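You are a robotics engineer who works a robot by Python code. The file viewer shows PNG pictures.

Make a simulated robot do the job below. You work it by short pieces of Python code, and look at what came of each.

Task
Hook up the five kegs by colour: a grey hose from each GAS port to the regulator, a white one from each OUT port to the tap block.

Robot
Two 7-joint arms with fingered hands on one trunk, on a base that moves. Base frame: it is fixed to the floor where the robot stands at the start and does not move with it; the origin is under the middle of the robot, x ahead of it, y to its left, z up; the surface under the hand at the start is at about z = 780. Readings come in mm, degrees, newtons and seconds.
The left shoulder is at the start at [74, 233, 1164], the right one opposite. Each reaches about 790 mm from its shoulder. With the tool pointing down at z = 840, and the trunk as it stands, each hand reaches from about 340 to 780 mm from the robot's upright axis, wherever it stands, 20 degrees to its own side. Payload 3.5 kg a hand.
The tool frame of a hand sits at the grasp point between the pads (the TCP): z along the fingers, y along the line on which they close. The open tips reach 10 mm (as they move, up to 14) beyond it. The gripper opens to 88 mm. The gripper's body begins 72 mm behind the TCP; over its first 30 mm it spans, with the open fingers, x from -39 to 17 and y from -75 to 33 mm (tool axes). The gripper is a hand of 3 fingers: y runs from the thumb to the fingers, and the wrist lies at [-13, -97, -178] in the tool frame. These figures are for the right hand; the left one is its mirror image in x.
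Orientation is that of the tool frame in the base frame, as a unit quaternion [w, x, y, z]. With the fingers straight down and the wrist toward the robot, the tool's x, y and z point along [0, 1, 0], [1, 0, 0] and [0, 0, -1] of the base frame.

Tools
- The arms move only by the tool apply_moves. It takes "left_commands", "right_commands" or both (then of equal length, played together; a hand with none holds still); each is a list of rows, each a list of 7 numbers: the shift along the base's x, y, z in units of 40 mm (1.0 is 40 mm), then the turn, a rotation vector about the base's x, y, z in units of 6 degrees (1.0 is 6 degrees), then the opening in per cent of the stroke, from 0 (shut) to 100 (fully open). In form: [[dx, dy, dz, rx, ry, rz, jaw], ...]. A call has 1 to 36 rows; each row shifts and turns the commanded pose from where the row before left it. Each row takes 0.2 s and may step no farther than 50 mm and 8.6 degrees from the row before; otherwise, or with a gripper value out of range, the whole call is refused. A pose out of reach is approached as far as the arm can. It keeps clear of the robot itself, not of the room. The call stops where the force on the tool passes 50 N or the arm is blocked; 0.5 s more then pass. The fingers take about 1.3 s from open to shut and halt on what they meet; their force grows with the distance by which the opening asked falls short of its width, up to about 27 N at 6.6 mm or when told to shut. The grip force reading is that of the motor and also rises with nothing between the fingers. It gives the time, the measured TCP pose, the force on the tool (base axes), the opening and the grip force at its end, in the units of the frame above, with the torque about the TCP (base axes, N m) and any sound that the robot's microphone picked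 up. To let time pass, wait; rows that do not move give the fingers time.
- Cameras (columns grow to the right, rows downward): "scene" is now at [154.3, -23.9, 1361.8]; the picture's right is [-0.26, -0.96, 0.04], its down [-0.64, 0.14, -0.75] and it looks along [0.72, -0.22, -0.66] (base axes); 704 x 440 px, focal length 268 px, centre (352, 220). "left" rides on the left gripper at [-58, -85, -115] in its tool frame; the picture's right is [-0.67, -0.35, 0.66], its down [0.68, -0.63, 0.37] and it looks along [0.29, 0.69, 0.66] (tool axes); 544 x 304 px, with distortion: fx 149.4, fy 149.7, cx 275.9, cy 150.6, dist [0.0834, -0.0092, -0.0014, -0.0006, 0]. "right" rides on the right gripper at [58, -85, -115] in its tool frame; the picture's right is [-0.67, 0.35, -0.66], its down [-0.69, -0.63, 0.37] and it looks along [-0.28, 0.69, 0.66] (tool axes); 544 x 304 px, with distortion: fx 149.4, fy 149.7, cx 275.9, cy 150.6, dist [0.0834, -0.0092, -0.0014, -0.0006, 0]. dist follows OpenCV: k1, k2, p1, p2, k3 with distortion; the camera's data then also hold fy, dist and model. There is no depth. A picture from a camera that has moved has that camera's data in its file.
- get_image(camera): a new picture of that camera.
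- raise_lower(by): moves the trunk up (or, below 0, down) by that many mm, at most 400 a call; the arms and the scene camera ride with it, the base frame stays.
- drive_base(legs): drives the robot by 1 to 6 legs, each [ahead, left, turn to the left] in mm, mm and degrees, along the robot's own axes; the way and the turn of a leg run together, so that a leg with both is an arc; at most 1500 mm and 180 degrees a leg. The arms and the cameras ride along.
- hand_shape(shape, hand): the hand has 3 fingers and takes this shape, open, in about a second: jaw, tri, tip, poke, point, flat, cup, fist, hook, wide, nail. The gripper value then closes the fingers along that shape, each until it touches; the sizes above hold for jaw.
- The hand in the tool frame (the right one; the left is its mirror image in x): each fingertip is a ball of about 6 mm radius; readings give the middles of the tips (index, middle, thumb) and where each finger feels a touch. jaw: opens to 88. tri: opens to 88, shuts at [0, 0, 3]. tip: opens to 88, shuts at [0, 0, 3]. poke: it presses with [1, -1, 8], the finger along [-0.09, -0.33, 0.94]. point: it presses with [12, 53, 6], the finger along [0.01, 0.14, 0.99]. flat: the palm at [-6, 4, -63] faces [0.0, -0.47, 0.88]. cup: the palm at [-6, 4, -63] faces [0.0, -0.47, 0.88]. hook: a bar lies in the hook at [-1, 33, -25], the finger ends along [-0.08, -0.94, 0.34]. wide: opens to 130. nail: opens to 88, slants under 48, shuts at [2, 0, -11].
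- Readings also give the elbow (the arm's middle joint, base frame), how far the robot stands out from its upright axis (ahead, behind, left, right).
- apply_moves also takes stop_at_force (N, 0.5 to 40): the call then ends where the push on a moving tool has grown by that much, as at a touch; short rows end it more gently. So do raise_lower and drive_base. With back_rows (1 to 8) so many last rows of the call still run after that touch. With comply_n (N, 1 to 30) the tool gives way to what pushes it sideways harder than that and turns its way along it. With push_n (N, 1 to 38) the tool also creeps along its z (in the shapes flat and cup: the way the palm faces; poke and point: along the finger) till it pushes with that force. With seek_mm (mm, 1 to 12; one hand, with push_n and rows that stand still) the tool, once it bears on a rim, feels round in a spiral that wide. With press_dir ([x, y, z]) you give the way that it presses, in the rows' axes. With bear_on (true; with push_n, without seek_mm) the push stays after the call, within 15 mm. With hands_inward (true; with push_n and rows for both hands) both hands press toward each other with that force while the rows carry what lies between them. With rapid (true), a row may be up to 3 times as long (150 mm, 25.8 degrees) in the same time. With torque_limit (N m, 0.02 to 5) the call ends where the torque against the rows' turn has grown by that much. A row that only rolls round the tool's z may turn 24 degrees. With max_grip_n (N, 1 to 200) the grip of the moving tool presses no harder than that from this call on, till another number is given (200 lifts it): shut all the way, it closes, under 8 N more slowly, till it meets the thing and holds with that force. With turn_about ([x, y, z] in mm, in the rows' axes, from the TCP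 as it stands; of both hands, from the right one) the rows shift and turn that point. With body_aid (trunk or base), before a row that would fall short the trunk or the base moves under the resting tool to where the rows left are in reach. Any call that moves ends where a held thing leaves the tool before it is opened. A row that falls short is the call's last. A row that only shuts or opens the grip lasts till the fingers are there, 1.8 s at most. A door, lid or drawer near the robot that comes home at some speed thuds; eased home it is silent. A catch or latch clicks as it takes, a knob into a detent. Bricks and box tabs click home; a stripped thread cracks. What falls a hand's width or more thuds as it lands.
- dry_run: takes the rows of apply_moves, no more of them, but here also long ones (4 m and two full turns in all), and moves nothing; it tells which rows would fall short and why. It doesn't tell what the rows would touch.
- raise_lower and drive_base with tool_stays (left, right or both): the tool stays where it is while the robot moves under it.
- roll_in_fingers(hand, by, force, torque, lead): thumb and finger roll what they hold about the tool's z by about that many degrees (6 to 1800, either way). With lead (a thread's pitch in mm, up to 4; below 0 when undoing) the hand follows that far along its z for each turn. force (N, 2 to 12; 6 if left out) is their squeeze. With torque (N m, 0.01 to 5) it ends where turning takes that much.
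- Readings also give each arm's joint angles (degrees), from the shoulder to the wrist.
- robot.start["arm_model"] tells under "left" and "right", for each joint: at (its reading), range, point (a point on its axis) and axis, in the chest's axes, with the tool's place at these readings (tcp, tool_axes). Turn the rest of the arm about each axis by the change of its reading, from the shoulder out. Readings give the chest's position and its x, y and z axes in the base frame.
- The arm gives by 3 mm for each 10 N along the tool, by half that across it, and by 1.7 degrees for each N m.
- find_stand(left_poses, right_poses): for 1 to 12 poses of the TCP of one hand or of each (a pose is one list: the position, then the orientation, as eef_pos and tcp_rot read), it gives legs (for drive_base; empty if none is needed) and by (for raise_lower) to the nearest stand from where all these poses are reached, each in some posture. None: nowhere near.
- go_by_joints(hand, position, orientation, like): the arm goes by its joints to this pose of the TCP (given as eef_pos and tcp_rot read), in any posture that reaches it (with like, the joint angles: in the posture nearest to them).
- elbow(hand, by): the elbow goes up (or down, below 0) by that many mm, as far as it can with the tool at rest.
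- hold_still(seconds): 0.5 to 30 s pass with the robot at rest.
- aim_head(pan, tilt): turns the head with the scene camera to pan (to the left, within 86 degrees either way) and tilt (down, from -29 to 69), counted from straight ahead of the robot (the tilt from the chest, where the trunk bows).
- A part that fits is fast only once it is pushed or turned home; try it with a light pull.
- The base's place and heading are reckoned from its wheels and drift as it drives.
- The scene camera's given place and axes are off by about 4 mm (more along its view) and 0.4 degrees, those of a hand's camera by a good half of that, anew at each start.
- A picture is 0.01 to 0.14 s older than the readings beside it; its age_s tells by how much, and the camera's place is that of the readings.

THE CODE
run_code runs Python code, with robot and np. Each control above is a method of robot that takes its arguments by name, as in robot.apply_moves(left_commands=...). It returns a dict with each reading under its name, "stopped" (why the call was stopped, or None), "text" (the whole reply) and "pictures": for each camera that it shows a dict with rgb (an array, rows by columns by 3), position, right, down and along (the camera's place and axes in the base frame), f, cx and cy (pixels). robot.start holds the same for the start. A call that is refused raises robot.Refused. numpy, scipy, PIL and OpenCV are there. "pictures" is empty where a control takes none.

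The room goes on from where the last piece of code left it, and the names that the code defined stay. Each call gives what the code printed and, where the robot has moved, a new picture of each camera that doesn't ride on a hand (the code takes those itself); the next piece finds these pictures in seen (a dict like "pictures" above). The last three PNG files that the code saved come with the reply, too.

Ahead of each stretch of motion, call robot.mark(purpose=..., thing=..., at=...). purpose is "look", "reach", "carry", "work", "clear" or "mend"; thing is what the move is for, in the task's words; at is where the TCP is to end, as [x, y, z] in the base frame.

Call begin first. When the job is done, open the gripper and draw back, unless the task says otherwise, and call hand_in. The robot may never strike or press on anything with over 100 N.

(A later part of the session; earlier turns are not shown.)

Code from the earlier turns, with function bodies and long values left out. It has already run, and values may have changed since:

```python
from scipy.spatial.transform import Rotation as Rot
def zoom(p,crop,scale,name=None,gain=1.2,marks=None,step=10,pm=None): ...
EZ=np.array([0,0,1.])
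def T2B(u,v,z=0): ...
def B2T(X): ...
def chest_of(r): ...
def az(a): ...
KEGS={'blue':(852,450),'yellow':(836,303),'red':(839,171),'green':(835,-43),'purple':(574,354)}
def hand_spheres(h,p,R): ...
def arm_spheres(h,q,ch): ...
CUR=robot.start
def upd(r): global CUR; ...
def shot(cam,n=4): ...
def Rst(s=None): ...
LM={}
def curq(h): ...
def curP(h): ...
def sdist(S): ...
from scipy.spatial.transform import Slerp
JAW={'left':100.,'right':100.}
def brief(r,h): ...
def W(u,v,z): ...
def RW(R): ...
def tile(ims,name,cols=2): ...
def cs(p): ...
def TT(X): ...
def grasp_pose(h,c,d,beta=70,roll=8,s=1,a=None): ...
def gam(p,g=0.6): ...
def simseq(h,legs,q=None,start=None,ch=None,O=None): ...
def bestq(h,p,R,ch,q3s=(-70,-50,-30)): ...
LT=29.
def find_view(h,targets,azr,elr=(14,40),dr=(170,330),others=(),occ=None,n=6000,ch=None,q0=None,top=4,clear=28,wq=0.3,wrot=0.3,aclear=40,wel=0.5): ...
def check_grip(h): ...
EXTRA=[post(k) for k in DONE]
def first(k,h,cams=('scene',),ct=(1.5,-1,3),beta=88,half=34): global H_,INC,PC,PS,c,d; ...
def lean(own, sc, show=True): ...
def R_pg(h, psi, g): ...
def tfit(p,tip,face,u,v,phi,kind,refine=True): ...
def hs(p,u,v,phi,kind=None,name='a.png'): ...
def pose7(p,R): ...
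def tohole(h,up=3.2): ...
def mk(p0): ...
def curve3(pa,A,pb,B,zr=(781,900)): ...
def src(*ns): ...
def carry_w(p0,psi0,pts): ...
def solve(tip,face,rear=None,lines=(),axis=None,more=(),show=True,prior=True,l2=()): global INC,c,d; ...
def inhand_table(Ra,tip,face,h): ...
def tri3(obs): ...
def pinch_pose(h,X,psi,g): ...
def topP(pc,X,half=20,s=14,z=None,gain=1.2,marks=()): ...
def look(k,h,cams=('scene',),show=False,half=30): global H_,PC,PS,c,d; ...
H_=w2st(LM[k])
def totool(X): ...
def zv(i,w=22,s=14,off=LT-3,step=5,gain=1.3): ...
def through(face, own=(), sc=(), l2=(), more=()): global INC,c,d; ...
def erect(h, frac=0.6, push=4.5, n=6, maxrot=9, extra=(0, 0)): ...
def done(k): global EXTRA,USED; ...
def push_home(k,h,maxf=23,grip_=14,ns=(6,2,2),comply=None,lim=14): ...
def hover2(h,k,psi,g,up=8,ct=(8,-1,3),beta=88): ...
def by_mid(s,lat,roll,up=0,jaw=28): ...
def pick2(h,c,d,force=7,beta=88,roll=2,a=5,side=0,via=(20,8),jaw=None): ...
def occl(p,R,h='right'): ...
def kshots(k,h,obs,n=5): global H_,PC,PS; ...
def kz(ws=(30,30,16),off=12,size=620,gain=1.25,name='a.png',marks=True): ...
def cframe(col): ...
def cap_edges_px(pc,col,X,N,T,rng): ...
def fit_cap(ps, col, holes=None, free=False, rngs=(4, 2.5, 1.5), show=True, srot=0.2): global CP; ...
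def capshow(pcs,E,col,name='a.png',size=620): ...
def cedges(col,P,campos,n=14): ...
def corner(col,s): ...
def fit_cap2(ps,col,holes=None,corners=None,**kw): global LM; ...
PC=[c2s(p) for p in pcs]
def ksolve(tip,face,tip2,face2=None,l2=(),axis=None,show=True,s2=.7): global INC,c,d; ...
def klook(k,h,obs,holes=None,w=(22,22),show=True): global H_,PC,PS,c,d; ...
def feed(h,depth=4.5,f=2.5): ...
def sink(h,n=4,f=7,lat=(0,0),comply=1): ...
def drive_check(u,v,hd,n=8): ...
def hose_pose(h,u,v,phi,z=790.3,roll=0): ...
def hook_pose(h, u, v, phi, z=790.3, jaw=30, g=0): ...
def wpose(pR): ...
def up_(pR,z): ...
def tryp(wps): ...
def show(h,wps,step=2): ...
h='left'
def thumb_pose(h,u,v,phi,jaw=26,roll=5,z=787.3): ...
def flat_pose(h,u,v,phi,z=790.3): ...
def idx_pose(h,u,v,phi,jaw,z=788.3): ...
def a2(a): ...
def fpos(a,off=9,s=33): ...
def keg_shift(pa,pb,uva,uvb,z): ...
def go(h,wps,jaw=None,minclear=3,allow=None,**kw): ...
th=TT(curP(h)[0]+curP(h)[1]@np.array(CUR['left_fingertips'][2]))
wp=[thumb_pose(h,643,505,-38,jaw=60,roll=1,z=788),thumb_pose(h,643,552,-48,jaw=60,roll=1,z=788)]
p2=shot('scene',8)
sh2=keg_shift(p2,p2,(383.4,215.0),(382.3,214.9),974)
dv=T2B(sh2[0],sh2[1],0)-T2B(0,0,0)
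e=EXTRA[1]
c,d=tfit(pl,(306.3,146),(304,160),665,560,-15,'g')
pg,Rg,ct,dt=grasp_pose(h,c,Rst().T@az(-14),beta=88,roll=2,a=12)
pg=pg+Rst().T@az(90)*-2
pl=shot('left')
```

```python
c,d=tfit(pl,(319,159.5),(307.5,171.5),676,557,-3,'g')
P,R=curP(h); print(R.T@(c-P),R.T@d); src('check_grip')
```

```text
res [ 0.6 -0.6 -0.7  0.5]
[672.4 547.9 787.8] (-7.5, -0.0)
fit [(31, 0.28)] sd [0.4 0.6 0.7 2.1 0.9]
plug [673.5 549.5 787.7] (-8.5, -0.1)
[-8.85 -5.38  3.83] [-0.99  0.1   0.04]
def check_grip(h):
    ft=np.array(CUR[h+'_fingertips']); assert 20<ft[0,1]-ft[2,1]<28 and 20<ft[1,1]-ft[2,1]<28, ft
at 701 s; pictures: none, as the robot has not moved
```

```python
def close_on(h,pg,Rg,force=9):
    r=go(h,[(pg-5*EZ,Rg)],vmax=2.5,stop_at_force=2.5,smooth=0,check=False)
    off=B2T(curP(h)[0]-pg); print('off',off)
    if off[2]>3.5: raise RuntimeError('stopped high')
    r=upd(robot.apply_moves(**{h+'_commands':[[0,0,0,0,0,0,0]]*3},push_n=3,press_dir=[0,0,-1],max_grip_n=force)); JAW[h]=0; brief(r,h); print('off',B2T(curP(h)[0]-pg),CUR[h+'_fingertips'])
pg,Rg,ct,dt=grasp_pose(h,c,Rst().T@az(-13),beta=88,roll=2,a=12)
go(h,[(pg+1*EZ,Rg)],jaw=26,check=False)
close_on(h,pg,Rg); check_grip(h)
pl=shot('left'); hs(pl,673,549,-10,name='a.png')
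```

```text
t 702.2 stop=None | T [664.3 553.1 792.4] F [-0.2  0.7 -0.3] w 25.3 gf 3.6 q [  42   -3   -9   76   24 -148  153] || left joints allow a turn about the tool's z of: [360.0, -20.0]
t 703.5 stop=stopped in row 4 (left hand): the force on the tool changed by as much as was asked; the commanded pose now lies on the row's line, as far along as the tool got | T [663.1 552.4 791.4] F [0.4 0.3 1.5] w 22.7 gf 0.0 q [  42   -2  -10   76   25 -149  155] || left_touch: [-, -, [-2.6, -21.3, 9.3]] ; left joints allow a turn about the tool's z of: [360.0, -20.0] ; stopped in row 4 (left hand): the force on the tool changed by as much as was asked; the commanded pose now lies on the row's line, as far along as the tool got
off [-0.64  0.21  0.93]
t 705.1 stop=None | T [662.9 551.9 790.9] F [-0.5 -0.7  2.1] w 6.9 gf 8.6 q [  42   -2  -10   76   25 -149  155] || left_mean force: [-0.06, -0.44, 1.96] ; left_touch: [[-5.5, 8.4, 3.3], [7.1, 3.4, 2.2], [-0.7, -7.8, 4.1]] ; right_mean force: [-0.31, -0.94, 2.03] ; left joints allow a turn about the tool's z of: [360.0, -20.0]
off [-0.78 -0.27  0.43] [[-4.8, 10.7, 3.4], [9.5, 7.5, 3.3], [0.2, -9.8, 1.3]]
Traceback (most recent call last):
  File "code355", line 8, in <module>
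    close_on(h,pg,Rg); check_grip(h)
                       ~~~~~~~~~~^^^
  File "code81", line 8, in check_grip
    ft=np.array(CUR[h+'_fingertips']); assert 20<ft[0,1]-ft[2,1]<28 and 20<ft[1,1]-ft[2,1]<28, ft
                                              ^^^^^^^^^^^^^^^^^^^^^^^^^^^^^^^^^^^^^^^^^^^^^^^
AssertionError: [[-4.8 10.7  3.4]
 [ 9.5  7.5  3.3]
 [ 0.2 -9.8  1.3]]
at 705 s; pictures: scene
```

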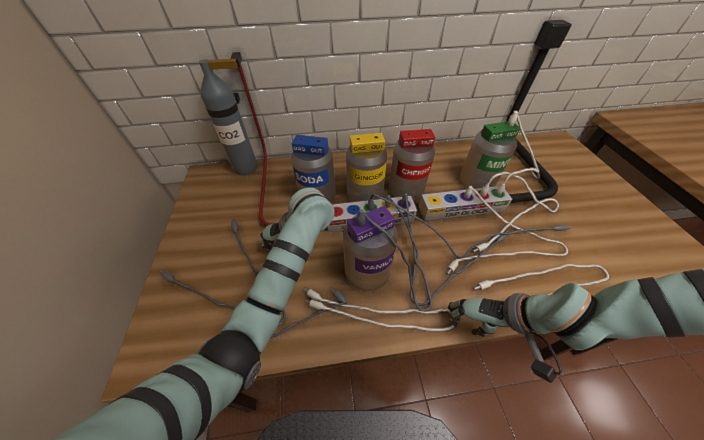

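```python
pl=shot('left',8); zoom(gam(cs(pl),.8),(262,140,332,210),11,step=5,name='a.png')
```

```text
at 705 s; pictures: a.png
```

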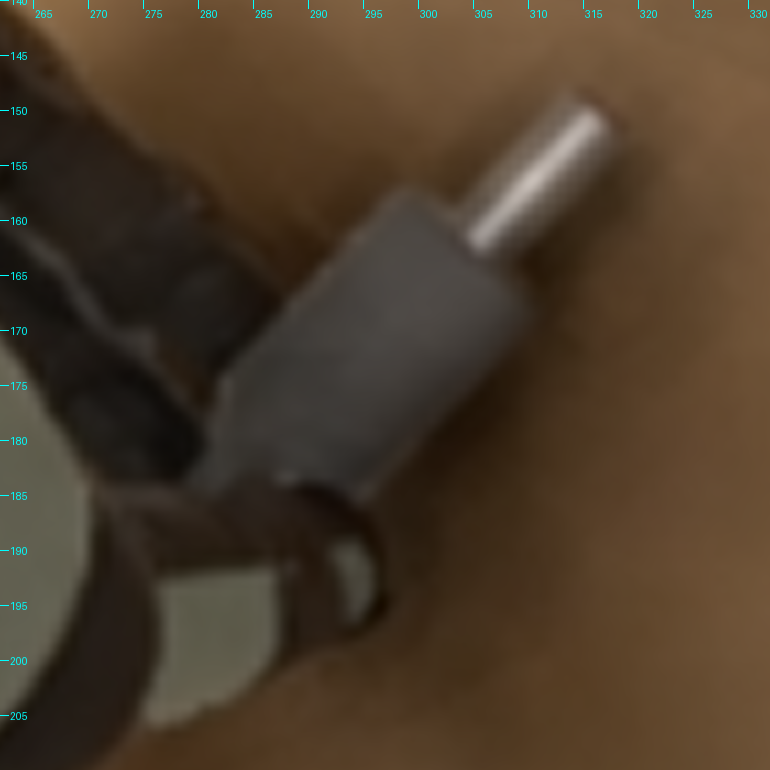

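```python
c,d=tfit(pl,(315.5,151),(303.5,163.5),673,549,-10,'g')
P,R=curP(h); print(R.T@(c-P),R.T@d)
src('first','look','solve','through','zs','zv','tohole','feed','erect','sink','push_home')
```

```text
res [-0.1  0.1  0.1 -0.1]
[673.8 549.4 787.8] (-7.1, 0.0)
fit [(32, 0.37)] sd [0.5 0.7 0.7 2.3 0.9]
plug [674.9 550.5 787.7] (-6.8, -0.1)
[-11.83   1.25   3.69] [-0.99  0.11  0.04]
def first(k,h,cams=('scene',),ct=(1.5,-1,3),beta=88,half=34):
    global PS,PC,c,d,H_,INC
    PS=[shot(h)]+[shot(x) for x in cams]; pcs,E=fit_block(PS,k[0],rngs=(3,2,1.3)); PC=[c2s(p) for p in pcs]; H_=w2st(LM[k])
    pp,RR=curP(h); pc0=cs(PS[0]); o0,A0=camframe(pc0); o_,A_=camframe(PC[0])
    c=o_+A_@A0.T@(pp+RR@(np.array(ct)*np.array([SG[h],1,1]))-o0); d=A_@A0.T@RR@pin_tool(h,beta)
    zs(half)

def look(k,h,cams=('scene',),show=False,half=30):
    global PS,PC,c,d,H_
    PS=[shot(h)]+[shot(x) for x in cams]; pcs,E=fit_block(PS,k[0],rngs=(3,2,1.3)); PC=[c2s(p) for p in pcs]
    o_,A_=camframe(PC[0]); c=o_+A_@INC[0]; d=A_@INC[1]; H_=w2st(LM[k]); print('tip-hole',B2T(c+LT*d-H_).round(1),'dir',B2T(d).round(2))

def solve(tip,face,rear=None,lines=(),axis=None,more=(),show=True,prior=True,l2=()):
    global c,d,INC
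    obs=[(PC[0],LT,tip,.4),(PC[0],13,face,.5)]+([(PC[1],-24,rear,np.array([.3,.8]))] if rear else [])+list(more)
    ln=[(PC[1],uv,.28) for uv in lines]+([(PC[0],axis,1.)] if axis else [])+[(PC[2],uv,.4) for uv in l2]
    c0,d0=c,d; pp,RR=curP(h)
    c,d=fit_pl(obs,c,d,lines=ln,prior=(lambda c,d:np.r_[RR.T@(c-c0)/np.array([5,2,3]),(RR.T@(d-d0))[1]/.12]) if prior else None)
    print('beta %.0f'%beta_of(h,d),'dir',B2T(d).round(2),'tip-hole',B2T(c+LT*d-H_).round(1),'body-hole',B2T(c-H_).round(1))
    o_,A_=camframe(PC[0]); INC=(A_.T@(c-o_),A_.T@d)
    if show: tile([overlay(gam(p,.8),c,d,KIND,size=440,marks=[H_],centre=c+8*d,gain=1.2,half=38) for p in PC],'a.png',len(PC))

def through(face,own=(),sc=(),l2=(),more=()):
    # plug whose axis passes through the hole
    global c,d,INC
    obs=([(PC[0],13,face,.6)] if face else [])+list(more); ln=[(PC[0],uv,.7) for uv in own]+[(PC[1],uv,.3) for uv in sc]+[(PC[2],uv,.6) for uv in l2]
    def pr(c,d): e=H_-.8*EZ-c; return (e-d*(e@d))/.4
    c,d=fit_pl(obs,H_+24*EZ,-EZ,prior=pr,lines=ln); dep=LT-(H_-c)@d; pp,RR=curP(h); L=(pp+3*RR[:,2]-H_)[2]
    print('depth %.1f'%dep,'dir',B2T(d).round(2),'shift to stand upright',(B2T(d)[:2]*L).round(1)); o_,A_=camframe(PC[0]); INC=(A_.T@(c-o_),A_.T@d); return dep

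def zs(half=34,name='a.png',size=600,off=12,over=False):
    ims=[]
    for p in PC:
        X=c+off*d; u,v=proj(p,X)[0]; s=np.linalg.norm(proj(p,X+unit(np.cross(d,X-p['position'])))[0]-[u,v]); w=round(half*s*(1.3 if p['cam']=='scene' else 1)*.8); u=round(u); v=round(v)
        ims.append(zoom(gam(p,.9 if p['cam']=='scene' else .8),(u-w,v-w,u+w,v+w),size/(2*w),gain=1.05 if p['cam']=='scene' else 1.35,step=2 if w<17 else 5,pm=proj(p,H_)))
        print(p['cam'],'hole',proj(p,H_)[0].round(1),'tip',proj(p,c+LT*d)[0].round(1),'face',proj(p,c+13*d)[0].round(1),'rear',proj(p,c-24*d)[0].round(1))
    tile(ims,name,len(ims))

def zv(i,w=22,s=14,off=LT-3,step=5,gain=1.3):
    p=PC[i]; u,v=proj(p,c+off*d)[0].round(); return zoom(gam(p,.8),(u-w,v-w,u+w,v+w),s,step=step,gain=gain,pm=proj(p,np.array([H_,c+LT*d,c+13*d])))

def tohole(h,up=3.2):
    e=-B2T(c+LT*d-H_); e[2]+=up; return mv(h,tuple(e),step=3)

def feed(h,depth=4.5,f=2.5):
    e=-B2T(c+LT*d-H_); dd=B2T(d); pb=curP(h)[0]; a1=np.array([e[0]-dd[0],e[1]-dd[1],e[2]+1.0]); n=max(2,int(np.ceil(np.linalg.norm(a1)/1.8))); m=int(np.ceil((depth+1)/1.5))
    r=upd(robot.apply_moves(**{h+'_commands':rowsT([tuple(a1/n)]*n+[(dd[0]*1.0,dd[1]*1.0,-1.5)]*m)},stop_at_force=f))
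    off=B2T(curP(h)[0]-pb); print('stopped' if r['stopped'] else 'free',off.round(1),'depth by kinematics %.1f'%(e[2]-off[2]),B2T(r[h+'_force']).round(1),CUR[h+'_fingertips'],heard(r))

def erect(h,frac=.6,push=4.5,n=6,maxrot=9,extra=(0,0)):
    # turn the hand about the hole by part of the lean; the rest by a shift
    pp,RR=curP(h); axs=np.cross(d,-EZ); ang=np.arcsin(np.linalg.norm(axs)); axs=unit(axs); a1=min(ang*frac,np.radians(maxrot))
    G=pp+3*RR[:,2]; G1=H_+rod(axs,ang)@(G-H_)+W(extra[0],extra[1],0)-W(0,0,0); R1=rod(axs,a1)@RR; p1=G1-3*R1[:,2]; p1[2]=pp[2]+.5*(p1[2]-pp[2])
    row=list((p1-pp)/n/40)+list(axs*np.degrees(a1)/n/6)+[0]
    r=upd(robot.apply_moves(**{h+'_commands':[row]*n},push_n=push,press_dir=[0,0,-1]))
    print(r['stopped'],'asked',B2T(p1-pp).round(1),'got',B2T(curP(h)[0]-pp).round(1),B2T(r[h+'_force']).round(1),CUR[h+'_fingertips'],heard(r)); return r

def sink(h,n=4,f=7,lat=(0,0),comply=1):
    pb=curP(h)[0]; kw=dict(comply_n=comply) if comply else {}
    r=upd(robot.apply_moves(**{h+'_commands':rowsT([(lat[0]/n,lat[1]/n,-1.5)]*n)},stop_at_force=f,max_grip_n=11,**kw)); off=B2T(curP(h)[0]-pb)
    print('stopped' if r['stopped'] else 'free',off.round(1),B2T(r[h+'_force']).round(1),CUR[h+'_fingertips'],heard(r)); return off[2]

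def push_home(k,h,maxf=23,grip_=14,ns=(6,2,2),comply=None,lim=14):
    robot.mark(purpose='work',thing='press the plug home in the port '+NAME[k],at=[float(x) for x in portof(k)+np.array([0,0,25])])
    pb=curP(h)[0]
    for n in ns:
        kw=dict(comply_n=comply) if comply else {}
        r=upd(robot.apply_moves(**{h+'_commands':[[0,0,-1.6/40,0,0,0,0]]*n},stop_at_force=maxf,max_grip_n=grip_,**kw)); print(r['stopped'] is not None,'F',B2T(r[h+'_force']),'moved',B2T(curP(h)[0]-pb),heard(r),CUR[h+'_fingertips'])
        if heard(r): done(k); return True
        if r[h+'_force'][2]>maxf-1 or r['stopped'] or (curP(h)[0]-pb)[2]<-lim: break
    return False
at 705 s; pictures: none, as the robot has not moved
```

```python
robot.mark(purpose='mend',thing='grey hose plug (grip 3 mm farther forward)',at=[float(x) for x in P+3.5*d])
e=B2T(-3.5*R[:,0]+.8*R[:,1])
r=upd(robot.apply_moves(left_commands=[[0,0,0,0,0,0,20],[0,0,0,0,0,0,20]]+[list(np.r_[(-3.5*R[:,0]+.8*R[:,1])[:2]/80,0.004,0,0,0,20])]*2)); brief(r,h)
r=upd(robot.apply_moves(left_commands=[[0,0,0,0,0,0,0]]*3,push_n=3,press_dir=[0,0,-1],max_grip_n=9)); JAW[h]=0; brief(r,h); print(CUR['left_fingertips'])
pl=shot('left',8); zoom(gam(cs(pl),.8),(262,140,332,210),11,step=5,name='a.png')
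```

```text
t 706.9 stop=None | T [666.5 551.  790. ] F [-0.7 -0.1  3.8] w 19.0 gf 0.1 q [  42   -2  -10   75   25 -148  155] || left_touch: [-, -, [-2.8, -20.0, 10.2]] ; left joints allow a turn about the tool's z of: [360.0, -20.0]
t 708.4 stop=None | T [666.6 550.6 789.9] F [ 0.  -0.4  2. ] w 6.0 gf 9.0 q [  42   -2  -10   75   25 -148  155] || left_mean force: [0.02, -0.24, 2.83] ; left_touch: [[-6.1, 7.0, 2.6], [7.3, 2.8, 3.0], [-0.7, -9.0, 4.8]] ; right_mean force: [0.31, -0.14, 0.85] ; left joints allow a turn about the tool's z of: [360.0, -20.0]
[[-5.7, 9.6, 3.7], [9.1, 6.9, 2.7], [-0.1, -11.9, 2.6]]
at 708 s; pictures: scene, a.png
```

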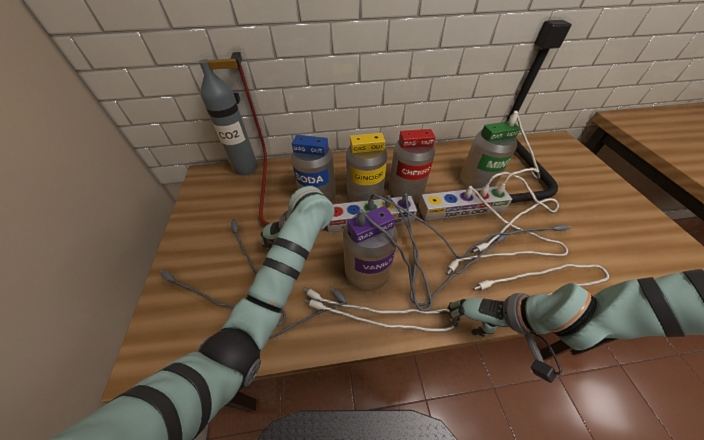

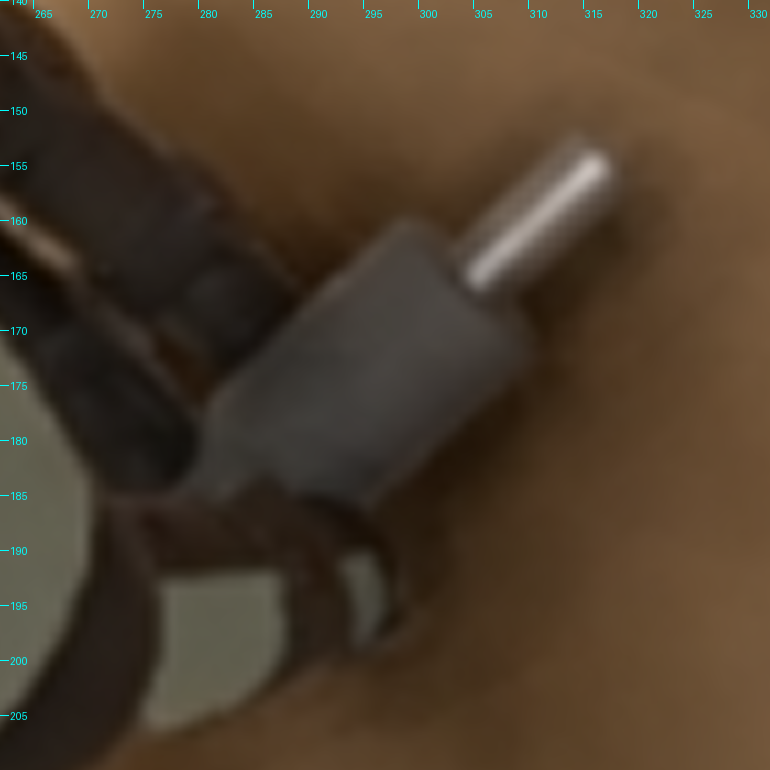

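```python
c,d=tfit(pl,(316,155),(303.7,166),675,550,-10,'g'); P,R=curP(h); print(R.T@(c-P),R.T@d)
k='Rblue'; hv=hover2(h,k,-32,77,ct=(10,0,3),up=9); print(TT(hv[0]))
Rp=lambda psi,g: RW(R_pg(h,psi,g))
w1=[(P+18*EZ+Rst().T@az(100)*6,R),(W(655,585,840),Rp(150,0)),(W(645,590,870),Rp(95,12)),(W(650,560,890),Rp(30,38))]
w2=[(W(690,460,897),Rp(-22,66)),(hv[0]+14*EZ+Rst().T@az(140)*25,Rp(-32,76)),hv]
simseq(h,[('a',w1),('b',w2)])
go(h,w1+w2,vmax=28,dry=True)
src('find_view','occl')
```

```text
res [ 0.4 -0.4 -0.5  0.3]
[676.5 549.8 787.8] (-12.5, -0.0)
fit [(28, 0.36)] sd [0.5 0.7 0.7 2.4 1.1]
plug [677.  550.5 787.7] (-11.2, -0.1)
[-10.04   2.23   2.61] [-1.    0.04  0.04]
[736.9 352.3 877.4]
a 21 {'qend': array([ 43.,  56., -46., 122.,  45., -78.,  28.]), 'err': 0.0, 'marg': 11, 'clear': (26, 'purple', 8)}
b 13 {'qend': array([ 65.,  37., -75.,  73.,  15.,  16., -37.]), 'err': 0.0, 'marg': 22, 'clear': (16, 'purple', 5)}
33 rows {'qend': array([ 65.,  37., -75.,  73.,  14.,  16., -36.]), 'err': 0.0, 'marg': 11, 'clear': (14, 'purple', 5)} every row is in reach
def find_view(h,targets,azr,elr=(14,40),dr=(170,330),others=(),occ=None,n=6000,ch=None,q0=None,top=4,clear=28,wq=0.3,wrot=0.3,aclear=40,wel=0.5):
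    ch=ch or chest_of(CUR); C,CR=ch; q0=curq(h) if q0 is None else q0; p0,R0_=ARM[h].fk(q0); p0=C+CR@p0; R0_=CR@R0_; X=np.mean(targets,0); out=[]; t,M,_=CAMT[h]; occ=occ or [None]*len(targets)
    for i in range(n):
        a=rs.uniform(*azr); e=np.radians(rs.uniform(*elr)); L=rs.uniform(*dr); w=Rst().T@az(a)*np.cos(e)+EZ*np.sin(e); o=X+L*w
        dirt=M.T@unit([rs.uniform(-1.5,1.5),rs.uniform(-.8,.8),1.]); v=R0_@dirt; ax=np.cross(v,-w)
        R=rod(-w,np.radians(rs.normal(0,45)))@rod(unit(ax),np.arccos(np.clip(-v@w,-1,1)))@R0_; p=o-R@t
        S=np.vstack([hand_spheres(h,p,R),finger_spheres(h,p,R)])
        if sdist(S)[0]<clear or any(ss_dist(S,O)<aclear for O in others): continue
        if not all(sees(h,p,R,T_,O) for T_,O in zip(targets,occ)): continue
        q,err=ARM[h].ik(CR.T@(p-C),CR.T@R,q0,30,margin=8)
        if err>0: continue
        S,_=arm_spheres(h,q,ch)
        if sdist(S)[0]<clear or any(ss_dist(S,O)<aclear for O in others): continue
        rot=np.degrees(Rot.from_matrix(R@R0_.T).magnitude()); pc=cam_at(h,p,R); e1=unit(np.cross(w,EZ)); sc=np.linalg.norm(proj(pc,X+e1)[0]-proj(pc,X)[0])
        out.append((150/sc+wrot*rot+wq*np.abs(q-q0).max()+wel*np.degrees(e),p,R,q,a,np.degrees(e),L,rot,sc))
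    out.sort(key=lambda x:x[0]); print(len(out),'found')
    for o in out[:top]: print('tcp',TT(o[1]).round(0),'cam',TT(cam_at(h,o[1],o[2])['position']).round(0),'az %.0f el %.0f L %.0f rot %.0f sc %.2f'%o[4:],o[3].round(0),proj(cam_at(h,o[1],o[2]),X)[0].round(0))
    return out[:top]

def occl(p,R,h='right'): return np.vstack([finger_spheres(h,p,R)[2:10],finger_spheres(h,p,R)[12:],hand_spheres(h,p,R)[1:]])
at 708 s; pictures: scene
```

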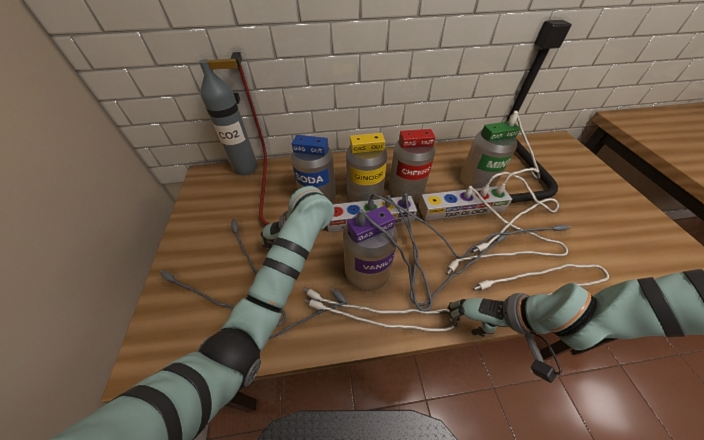

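```python
ch=chest_of(CUR)
for psi in (-32,-38,-44,-50):
    for upz in (9,-15):
        P_,R_=hover2(h,k,psi,77,ct=(10,0,3),up=upz); S=np.vstack([hand_spheres(h,P_,R_)]); print(psi,upz,sorted([sdist(s_[None])[:2]+(i,) for i,s_ in enumerate(S)])[:4])
robot.mark(purpose='carry',thing='grey hose plug to the regulator, blue port',at=[float(x) for x in hv[0]])
go(h,w1,vmax=28); print(CUR['left_fingertips'])
p=shot('scene'); pl=shot('left')
zoom(cs(p),(140,170,420,400),4,step=0,name='a.png'); zoom(gam(cs(pl),.8),(150,40,450,304),3.4,step=0,name='b.png')
```

```text
-32 9 [(17, 'purple', 5), (29, 'post5', 0), (35, 'rpipe', 9), (39, 'purple', 1)]
-32 -15 [(16, 'reg', 0), (17, 'purple', 5), (18, 'reg', 2), (20, 'reg', 3)]
-38 9 [(22, 'rpipe', 9), (24, 'purple', 5), (31, 'post5', 0), (39, 'purple', 1)]
-38 -15 [(12, 'rpipe', 9), (16, 'reg', 0), (18, 'reg', 2), (20, 'reg', 3)]
-44 9 [(12, 'rpipe', 9), (31, 'purple', 5), (34, 'post5', 0), (39, 'purple', 1)]
-44 -15 [(-4, 'rpipe', 9), (16, 'reg', 0), (18, 'reg', 2), (19, 'rpipe', 10)]
-50 9 [(8, 'rpipe', 9), (37, 'post5', 0), (37, 'rpipe', 10), (39, 'purple', 5)]
-50 -15 [(-16, 'rpipe', 9), (13, 'rpipe', 10), (16, 'reg', 0), (18, 'reg', 2)]
t 713.2 stop=None | T [650.7 561.6 890.4] F [-0.1  0.5  0.2] w 4.3 gf 8.2 q [ 43  56 -45 123  44 -79  29] || left_touch: [[-5.8, 7.0, 4.1], [7.7, 2.8, 2.7], [-1.9, -8.6, 3.5]] ; left joints allow a turn about the tool's z of: [280.0, -120.0]
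[[-4.4, 9.4, 3.9], [9.2, 6.1, 2.8], [-0.4, -10.9, 2.6]]
at 713 s; pictures: scene, a.png, b.png
```

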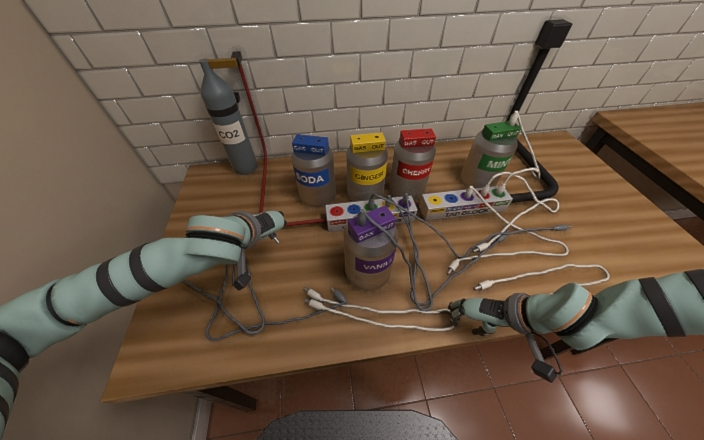

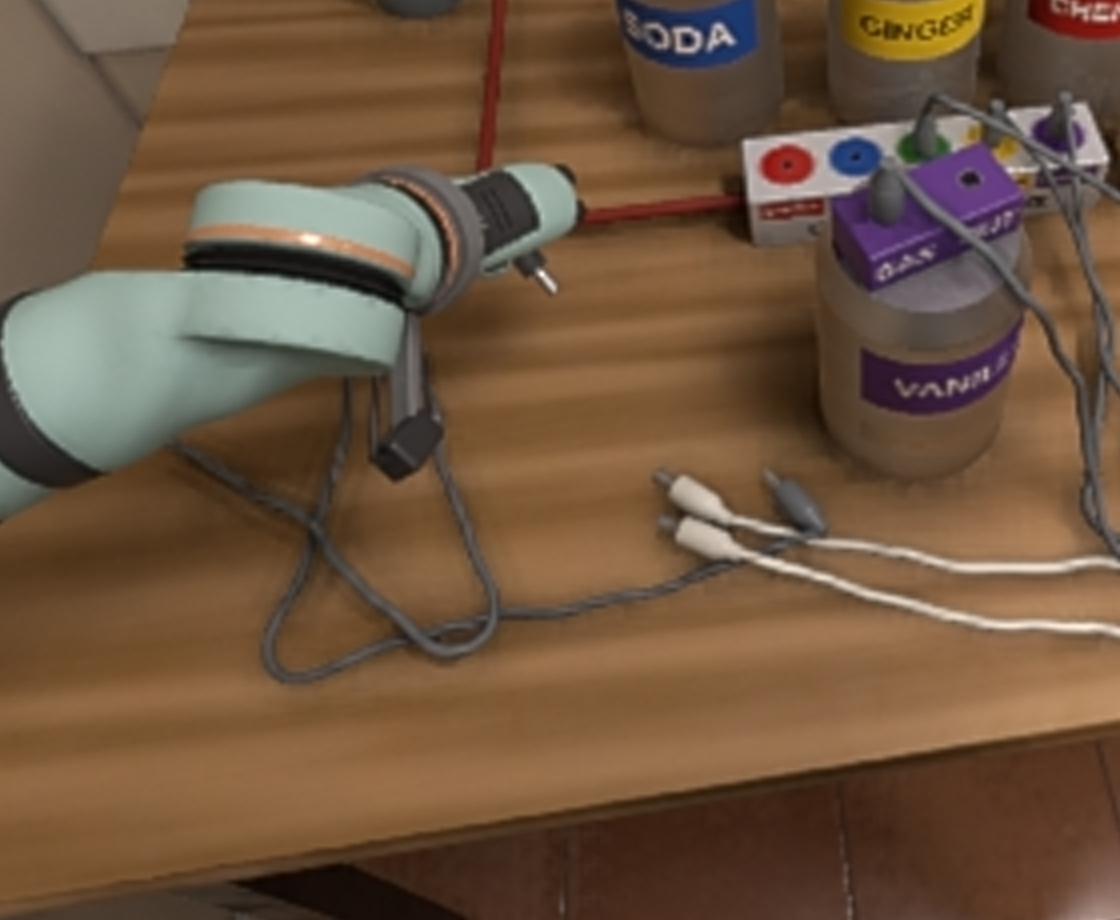

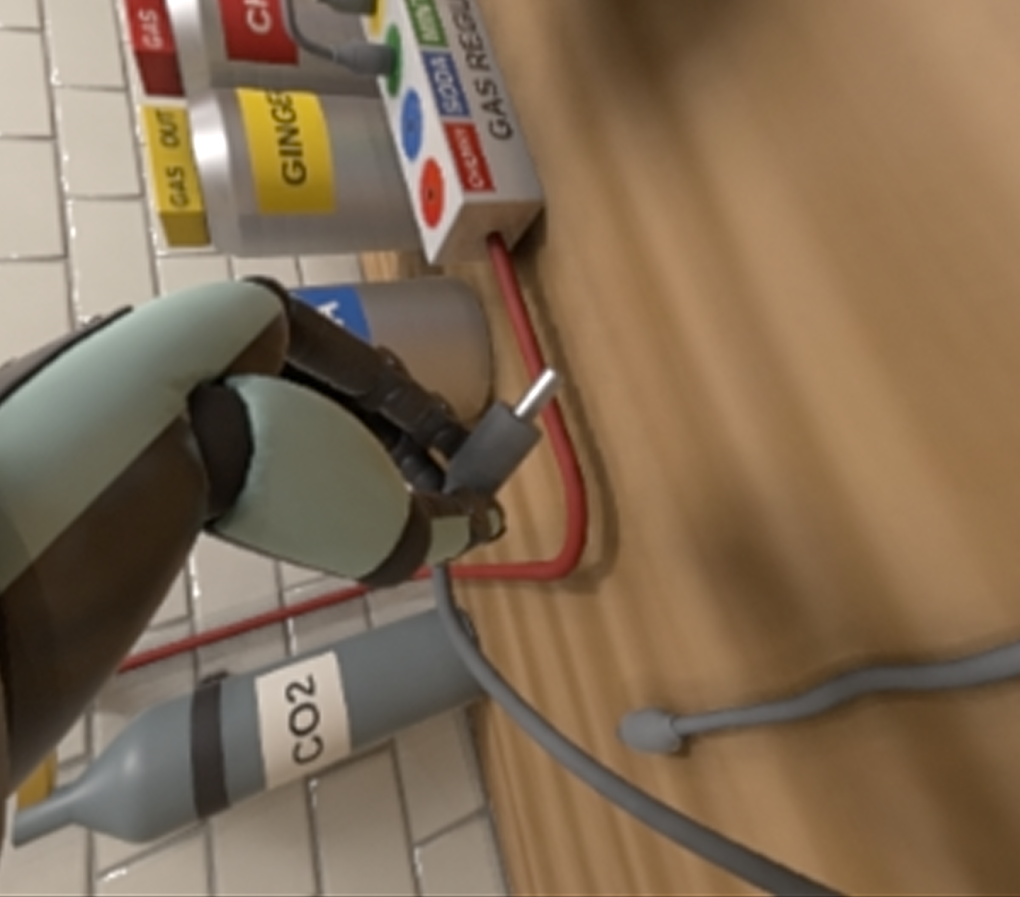

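```python
hv=hover2(h,k,-35,77,ct=(10,0,3),up=9)
w2=[(W(690,470,899),Rp(-24,66)),(hv[0]+14*EZ+Rst().T@az(130)*25,Rp(-35,76)),hv]
go(h,w2,vmax=26); print(CUR['left_fingertips'])
first(k,h,('scene',),ct=(10,0,3))
zoom(cs(PS[1]),(140,170,460,400),3.6,step=0,name='b.png')
```

```text
t 716.6 stop=None | T [736.9 352.5 877. ] F [ 0.  -0.4  1.2] w 3.6 gf 9.1 q [ 68  38 -79  72  16  21 -38] || left_touch: [[-4.8, 7.2, 4.5], [6.6, 1.4, 2.6], [0.5, -7.0, 2.4]] ; left joints allow a turn about the tool's z of: [90.0, -160.0]
[[-4.6, 11.0, 4.5], [9.2, 6.1, 2.8], [-0.4, -10.9, 2.6]]
left 32 shift [ 1.9 -2.4 -0.7] [ 0.03 -0.08  0.03]
scene 41 shift [ 1.1 -0.5 -1.4] [ 0.08 -0.03 -0.08]
rms 0.21 [ 27.7  122.    17.6   21.17  -2.7  -20.95]
left hole [323.  149.2] tip [315.4 156. ] face [302.6 167.2] rear [275.7 190.8]
scene hole [353.9 209.3] tip [354.6 206.4] face [355.1 201.5] rear [356.3 189.6]
at 717 s; pictures: scene, a.png, b.png
```

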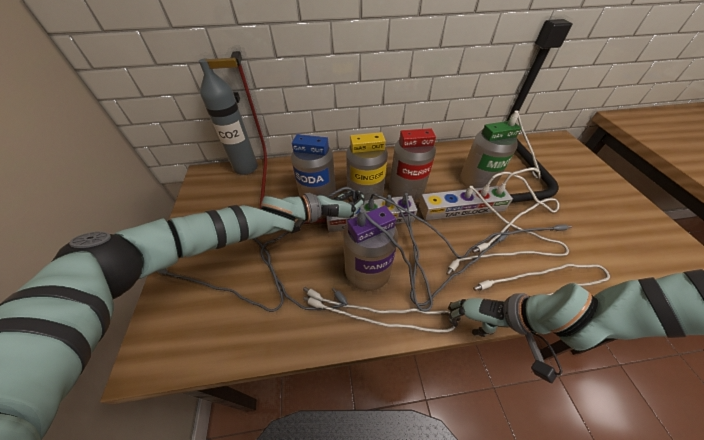

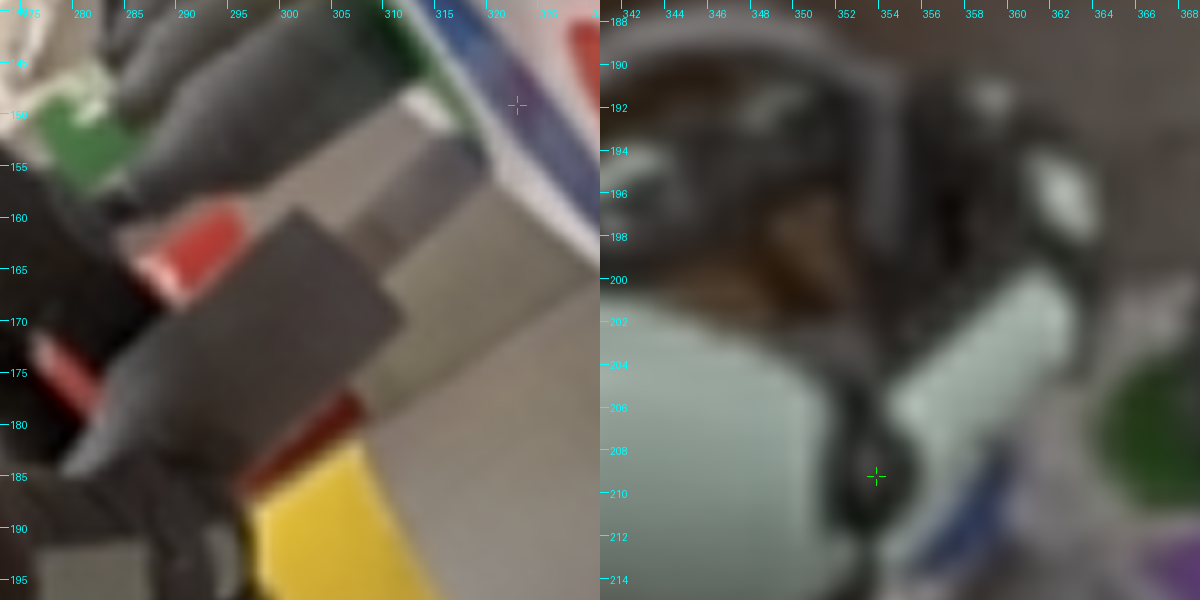

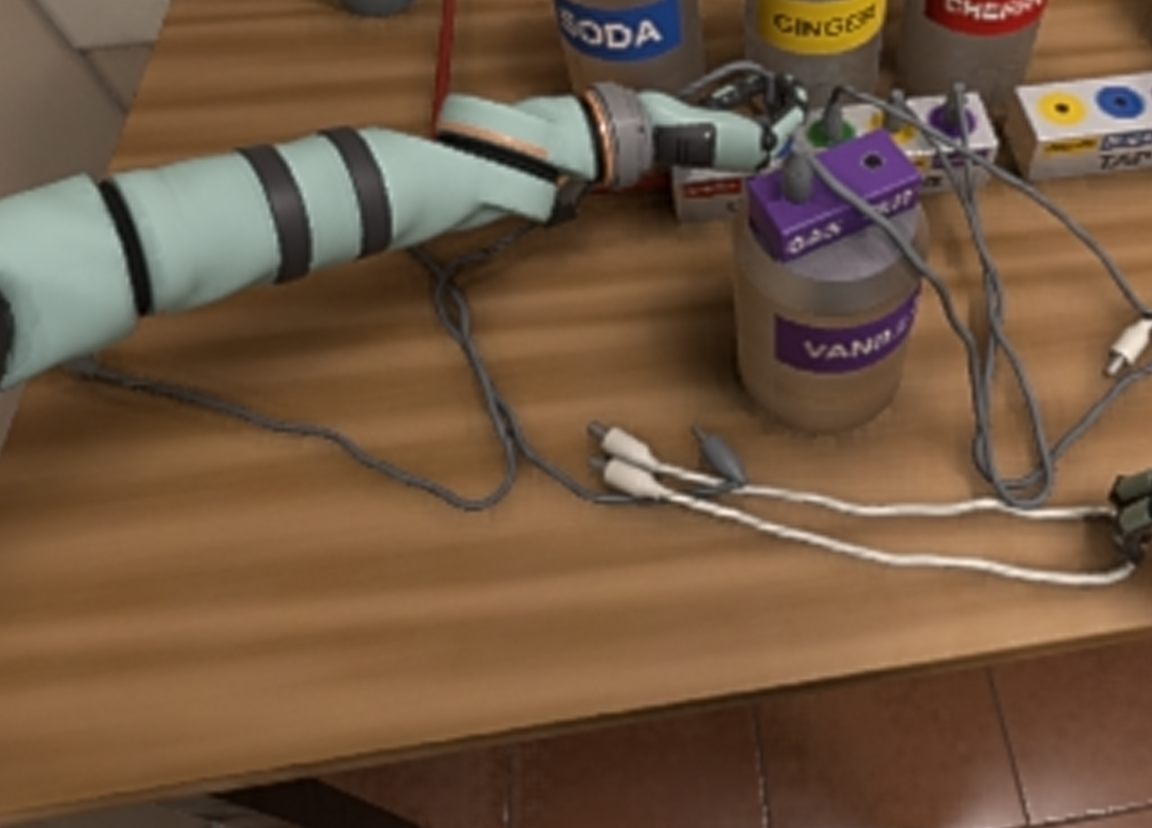

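```python
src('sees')
SL=np.vstack([arm_spheres('left',curq('left'),chest_of(CUR))[0]])
P,R=curP('left'); O=np.vstack([occl(P,R,'left')]+[np.r_[W(e[0],e[1],z),9][None] for e in EXTRA for z in (e[3]-30,e[3]-18,e[3]-6)])
HZ=np.array([np.r_[W(*x),25] for x in ((700,250,880),(650,190,850),(600,140,810),(680,230,860),(600,235,830),(520,240,800),(460,245,810),(500,280,890),(540,320,960),(700,20,860),(650,-30,820))])
vs=find_view('right',[H_+2*EZ,c+LT*d],(-160,-105),elr=(12,34),dr=(150,320),others=[SL,HZ],occ=[O,O],aclear=25,top=6)
```

```text
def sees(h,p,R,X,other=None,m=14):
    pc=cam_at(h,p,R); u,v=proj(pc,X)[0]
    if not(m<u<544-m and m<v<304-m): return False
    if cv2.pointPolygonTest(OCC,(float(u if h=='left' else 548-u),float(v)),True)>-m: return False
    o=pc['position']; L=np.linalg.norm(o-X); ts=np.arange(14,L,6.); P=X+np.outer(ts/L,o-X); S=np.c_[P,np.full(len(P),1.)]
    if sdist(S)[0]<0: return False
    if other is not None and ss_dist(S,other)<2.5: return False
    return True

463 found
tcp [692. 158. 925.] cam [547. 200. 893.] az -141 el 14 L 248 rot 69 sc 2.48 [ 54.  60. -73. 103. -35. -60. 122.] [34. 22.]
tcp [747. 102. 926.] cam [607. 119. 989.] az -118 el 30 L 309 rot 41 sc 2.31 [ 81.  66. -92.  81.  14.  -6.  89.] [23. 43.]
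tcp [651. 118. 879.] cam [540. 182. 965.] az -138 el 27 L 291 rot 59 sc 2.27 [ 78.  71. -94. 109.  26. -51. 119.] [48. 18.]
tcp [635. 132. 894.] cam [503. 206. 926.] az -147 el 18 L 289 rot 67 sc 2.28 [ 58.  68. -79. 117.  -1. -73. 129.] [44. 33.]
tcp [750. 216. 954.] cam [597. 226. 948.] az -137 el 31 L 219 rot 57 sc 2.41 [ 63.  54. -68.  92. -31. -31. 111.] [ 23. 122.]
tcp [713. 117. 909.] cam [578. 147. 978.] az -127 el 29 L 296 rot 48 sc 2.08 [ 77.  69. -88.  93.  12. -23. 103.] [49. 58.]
at 717 s; pictures: none, as the robot has not moved
```

```python
o=vs[5]; p0,R0_=curP('right')
wps=[(p0+60*EZ,R0_),(W(470,110,930),Slerp([0,1],Rot.from_matrix([R0_,o[2]]))(.4).as_matrix()),(W(640,110,940),o[2]),(o[1],o[2])]
show('right',wps,3); go('right',wps,dry=True)
```

```text
0 [410. 170. 794.] [  86.   81. -126.  131.    6.  -19.   77.] 0.0 (25, 'table', 0) elbow [ 269.  -79. 1189.]
3 [428. 151. 875.] [ 113.   91. -143.  136.   18.  -12.   69.] 0.0 (105, 'table', 2) elbow [ 227.  -79. 1255.]
6 [516. 110. 932.] [ 101.   98. -119.  129.   23.  -13.   77.] 0.0 (156, 'table', 2) elbow [ 195.  -90. 1240.]
9 [636. 111. 935.] [ 79.  83. -93. 113.  10. -27. 108.] 0.0 (134, 'tap', 0) elbow [ 266.  -80. 1187.]
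12 [713. 117. 909.] [ 79.  69. -91.  93.   8. -22. 108.] 0.0 (62, 'red', 0) elbow [ 324.  -49. 1154.]
12 rows {'qend': array([ 79.,  69., -91.,  93.,   8., -22., 108.]), 'err': 0.0, 'marg': 2, 'clear': (25, 'table', 0)} every row is in reach
at 717 s; pictures: scene
```

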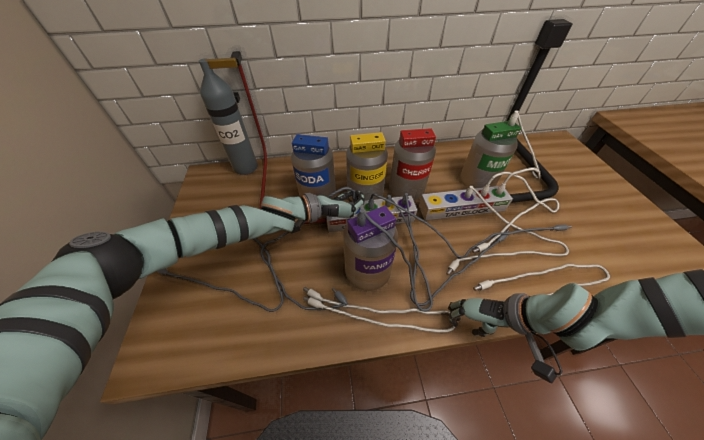

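```python
wps=[(p0+30*EZ,R0_),(W(480,130,865),Slerp([0,1],Rot.from_matrix([R0_,o[2]]))(.3).as_matrix()),(W(620,110,925),Slerp([0,1],Rot.from_matrix([R0_,o[2]]))(.85).as_matrix()),(o[1],o[2])]
robot.mark(purpose='look',thing='grey plug over the regulator, blue port',at=[float(x) for x in o[1]])
go('right',wps)
first(k,h,('scene','right'),ct=(10,0,3))
tile([zv(0),zv(2,w=30,s=10.3)],'b.png')
```

```text
t 720.2 stop=None | T [711.7 118.  910.6] F [ 0.2 -0.2  0. ] w 28.0 gf 0.0 q [ 78  69 -90  94   9 -23 107] || left_touch: [[-4.5, 6.6, 3.8], [7.4, 2.3, 3.0], [-0.3, -7.8, 3.2]] ; right joints allow a turn about the tool's z of: [90.0, -300.0]
left 32 shift [ 1.8 -2.5 -0.7] [ 0.05 -0.09  0.05]
scene 45 shift [ 0.4 -0.  -0.6] [ 0.07 -0.03 -0.07]
right 134 shift [ 3.4  0.4 -2.6] [0.22 0.08 0.13]
rms 0.24 [ 27.7  122.    17.6   21.17  -2.7  -20.95]
left hole [322.9 149. ] tip [315.3 155.8] face [302.5 167. ] rear [275.6 190.7]
scene hole [354.  210.5] tip [354.7 207.6] face [355.3 202.8] rear [356.6 191. ]
right hole [45.5 59.8] tip [53.6 55.1] face [63.9 44. ] rear [88.2 17.2]
at 720 s; pictures: scene, a.png, b.png
```

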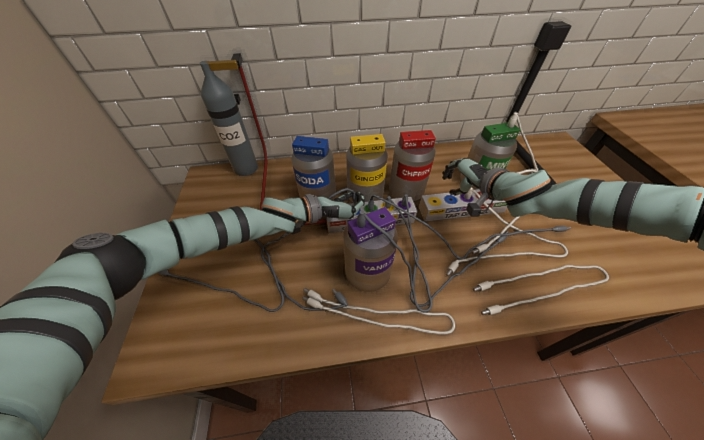

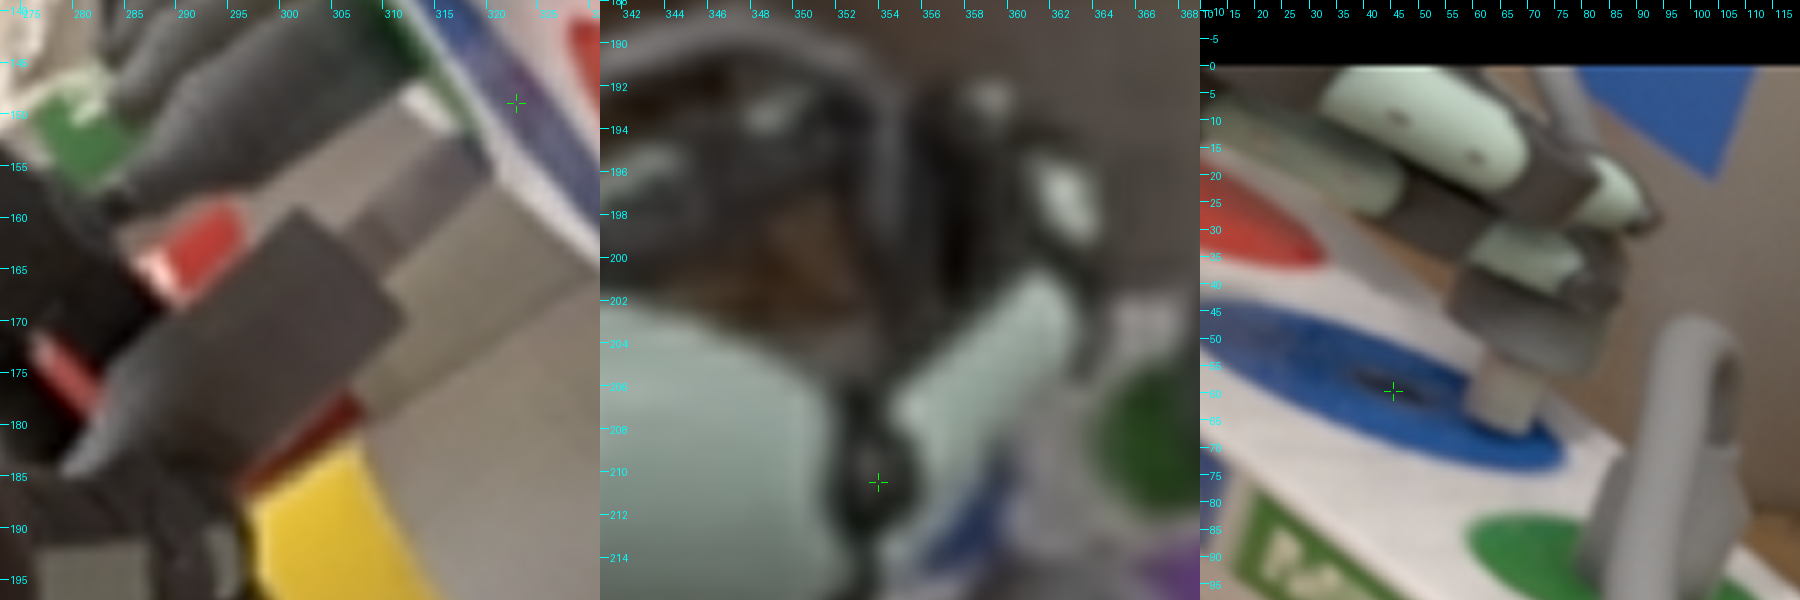

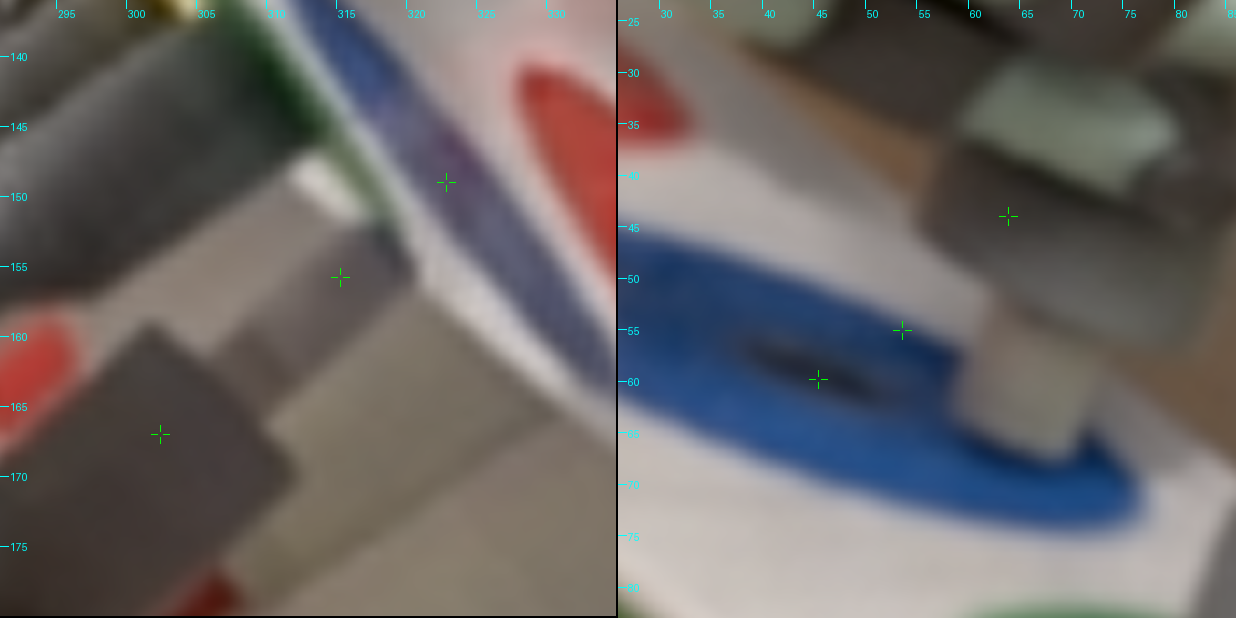

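```python
solve((318.8,154.4),(306.3,164.8),more=[(PC[2],LT,(64.2,64.2),.8),(PC[2],13,(69,49.5),1.2)])
```

```text
res [ 0.2  0.1 -0.6  0.5 -0.3  0.4 -0.5  0.8] tip sd [0.3 0.6 0.4]
beta 76 dir [-0.05 -0.09 -0.99] tip-hole [ 5.4 -8.7  4.8] body-hole [ 6.9 -6.  33.6]
at 720 s; pictures: a.png
```

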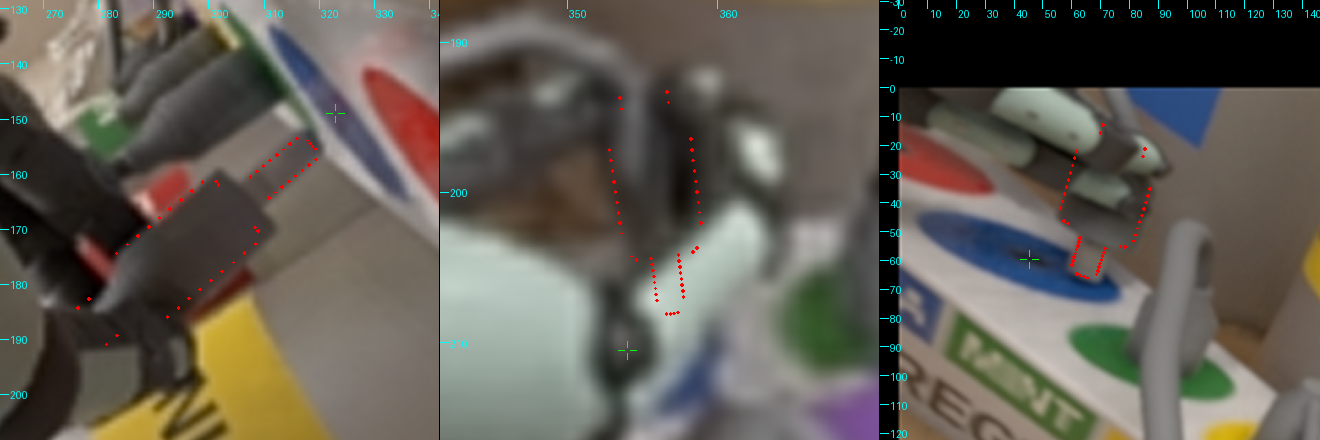

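```python
tohole(h,up=3.2); look(k,h,('scene','right'))
tile([zv(0),zv(2,w=30,s=10.3)],'b.png')
```

```text
ok [731.1 361.2 874.7] F [ 0.5 -0.5  0.1] [[-4.6, 11.0, 4.5], [9.2, 6.1, 2.8], [-0.4, -10.9, 2.6]] []
left 22 shift [-0.2 -1.7 -2.7] [ 0.01  0.05 -0.  ]
scene 44 shift [ 0.1 -0.2 -0.8] [-0.01  0.01  0.04]
right 135 shift [ 3.1  0.7 -2.4] [0.15 0.06 0.07]
rms 0.25 [ 27.7  122.    17.6   21.17  -2.7  -20.95]
tip-hole [-0.1  0.5  3.3] dir [-0.05 -0.1  -0.99]
at 721 s; pictures: scene, b.png
```

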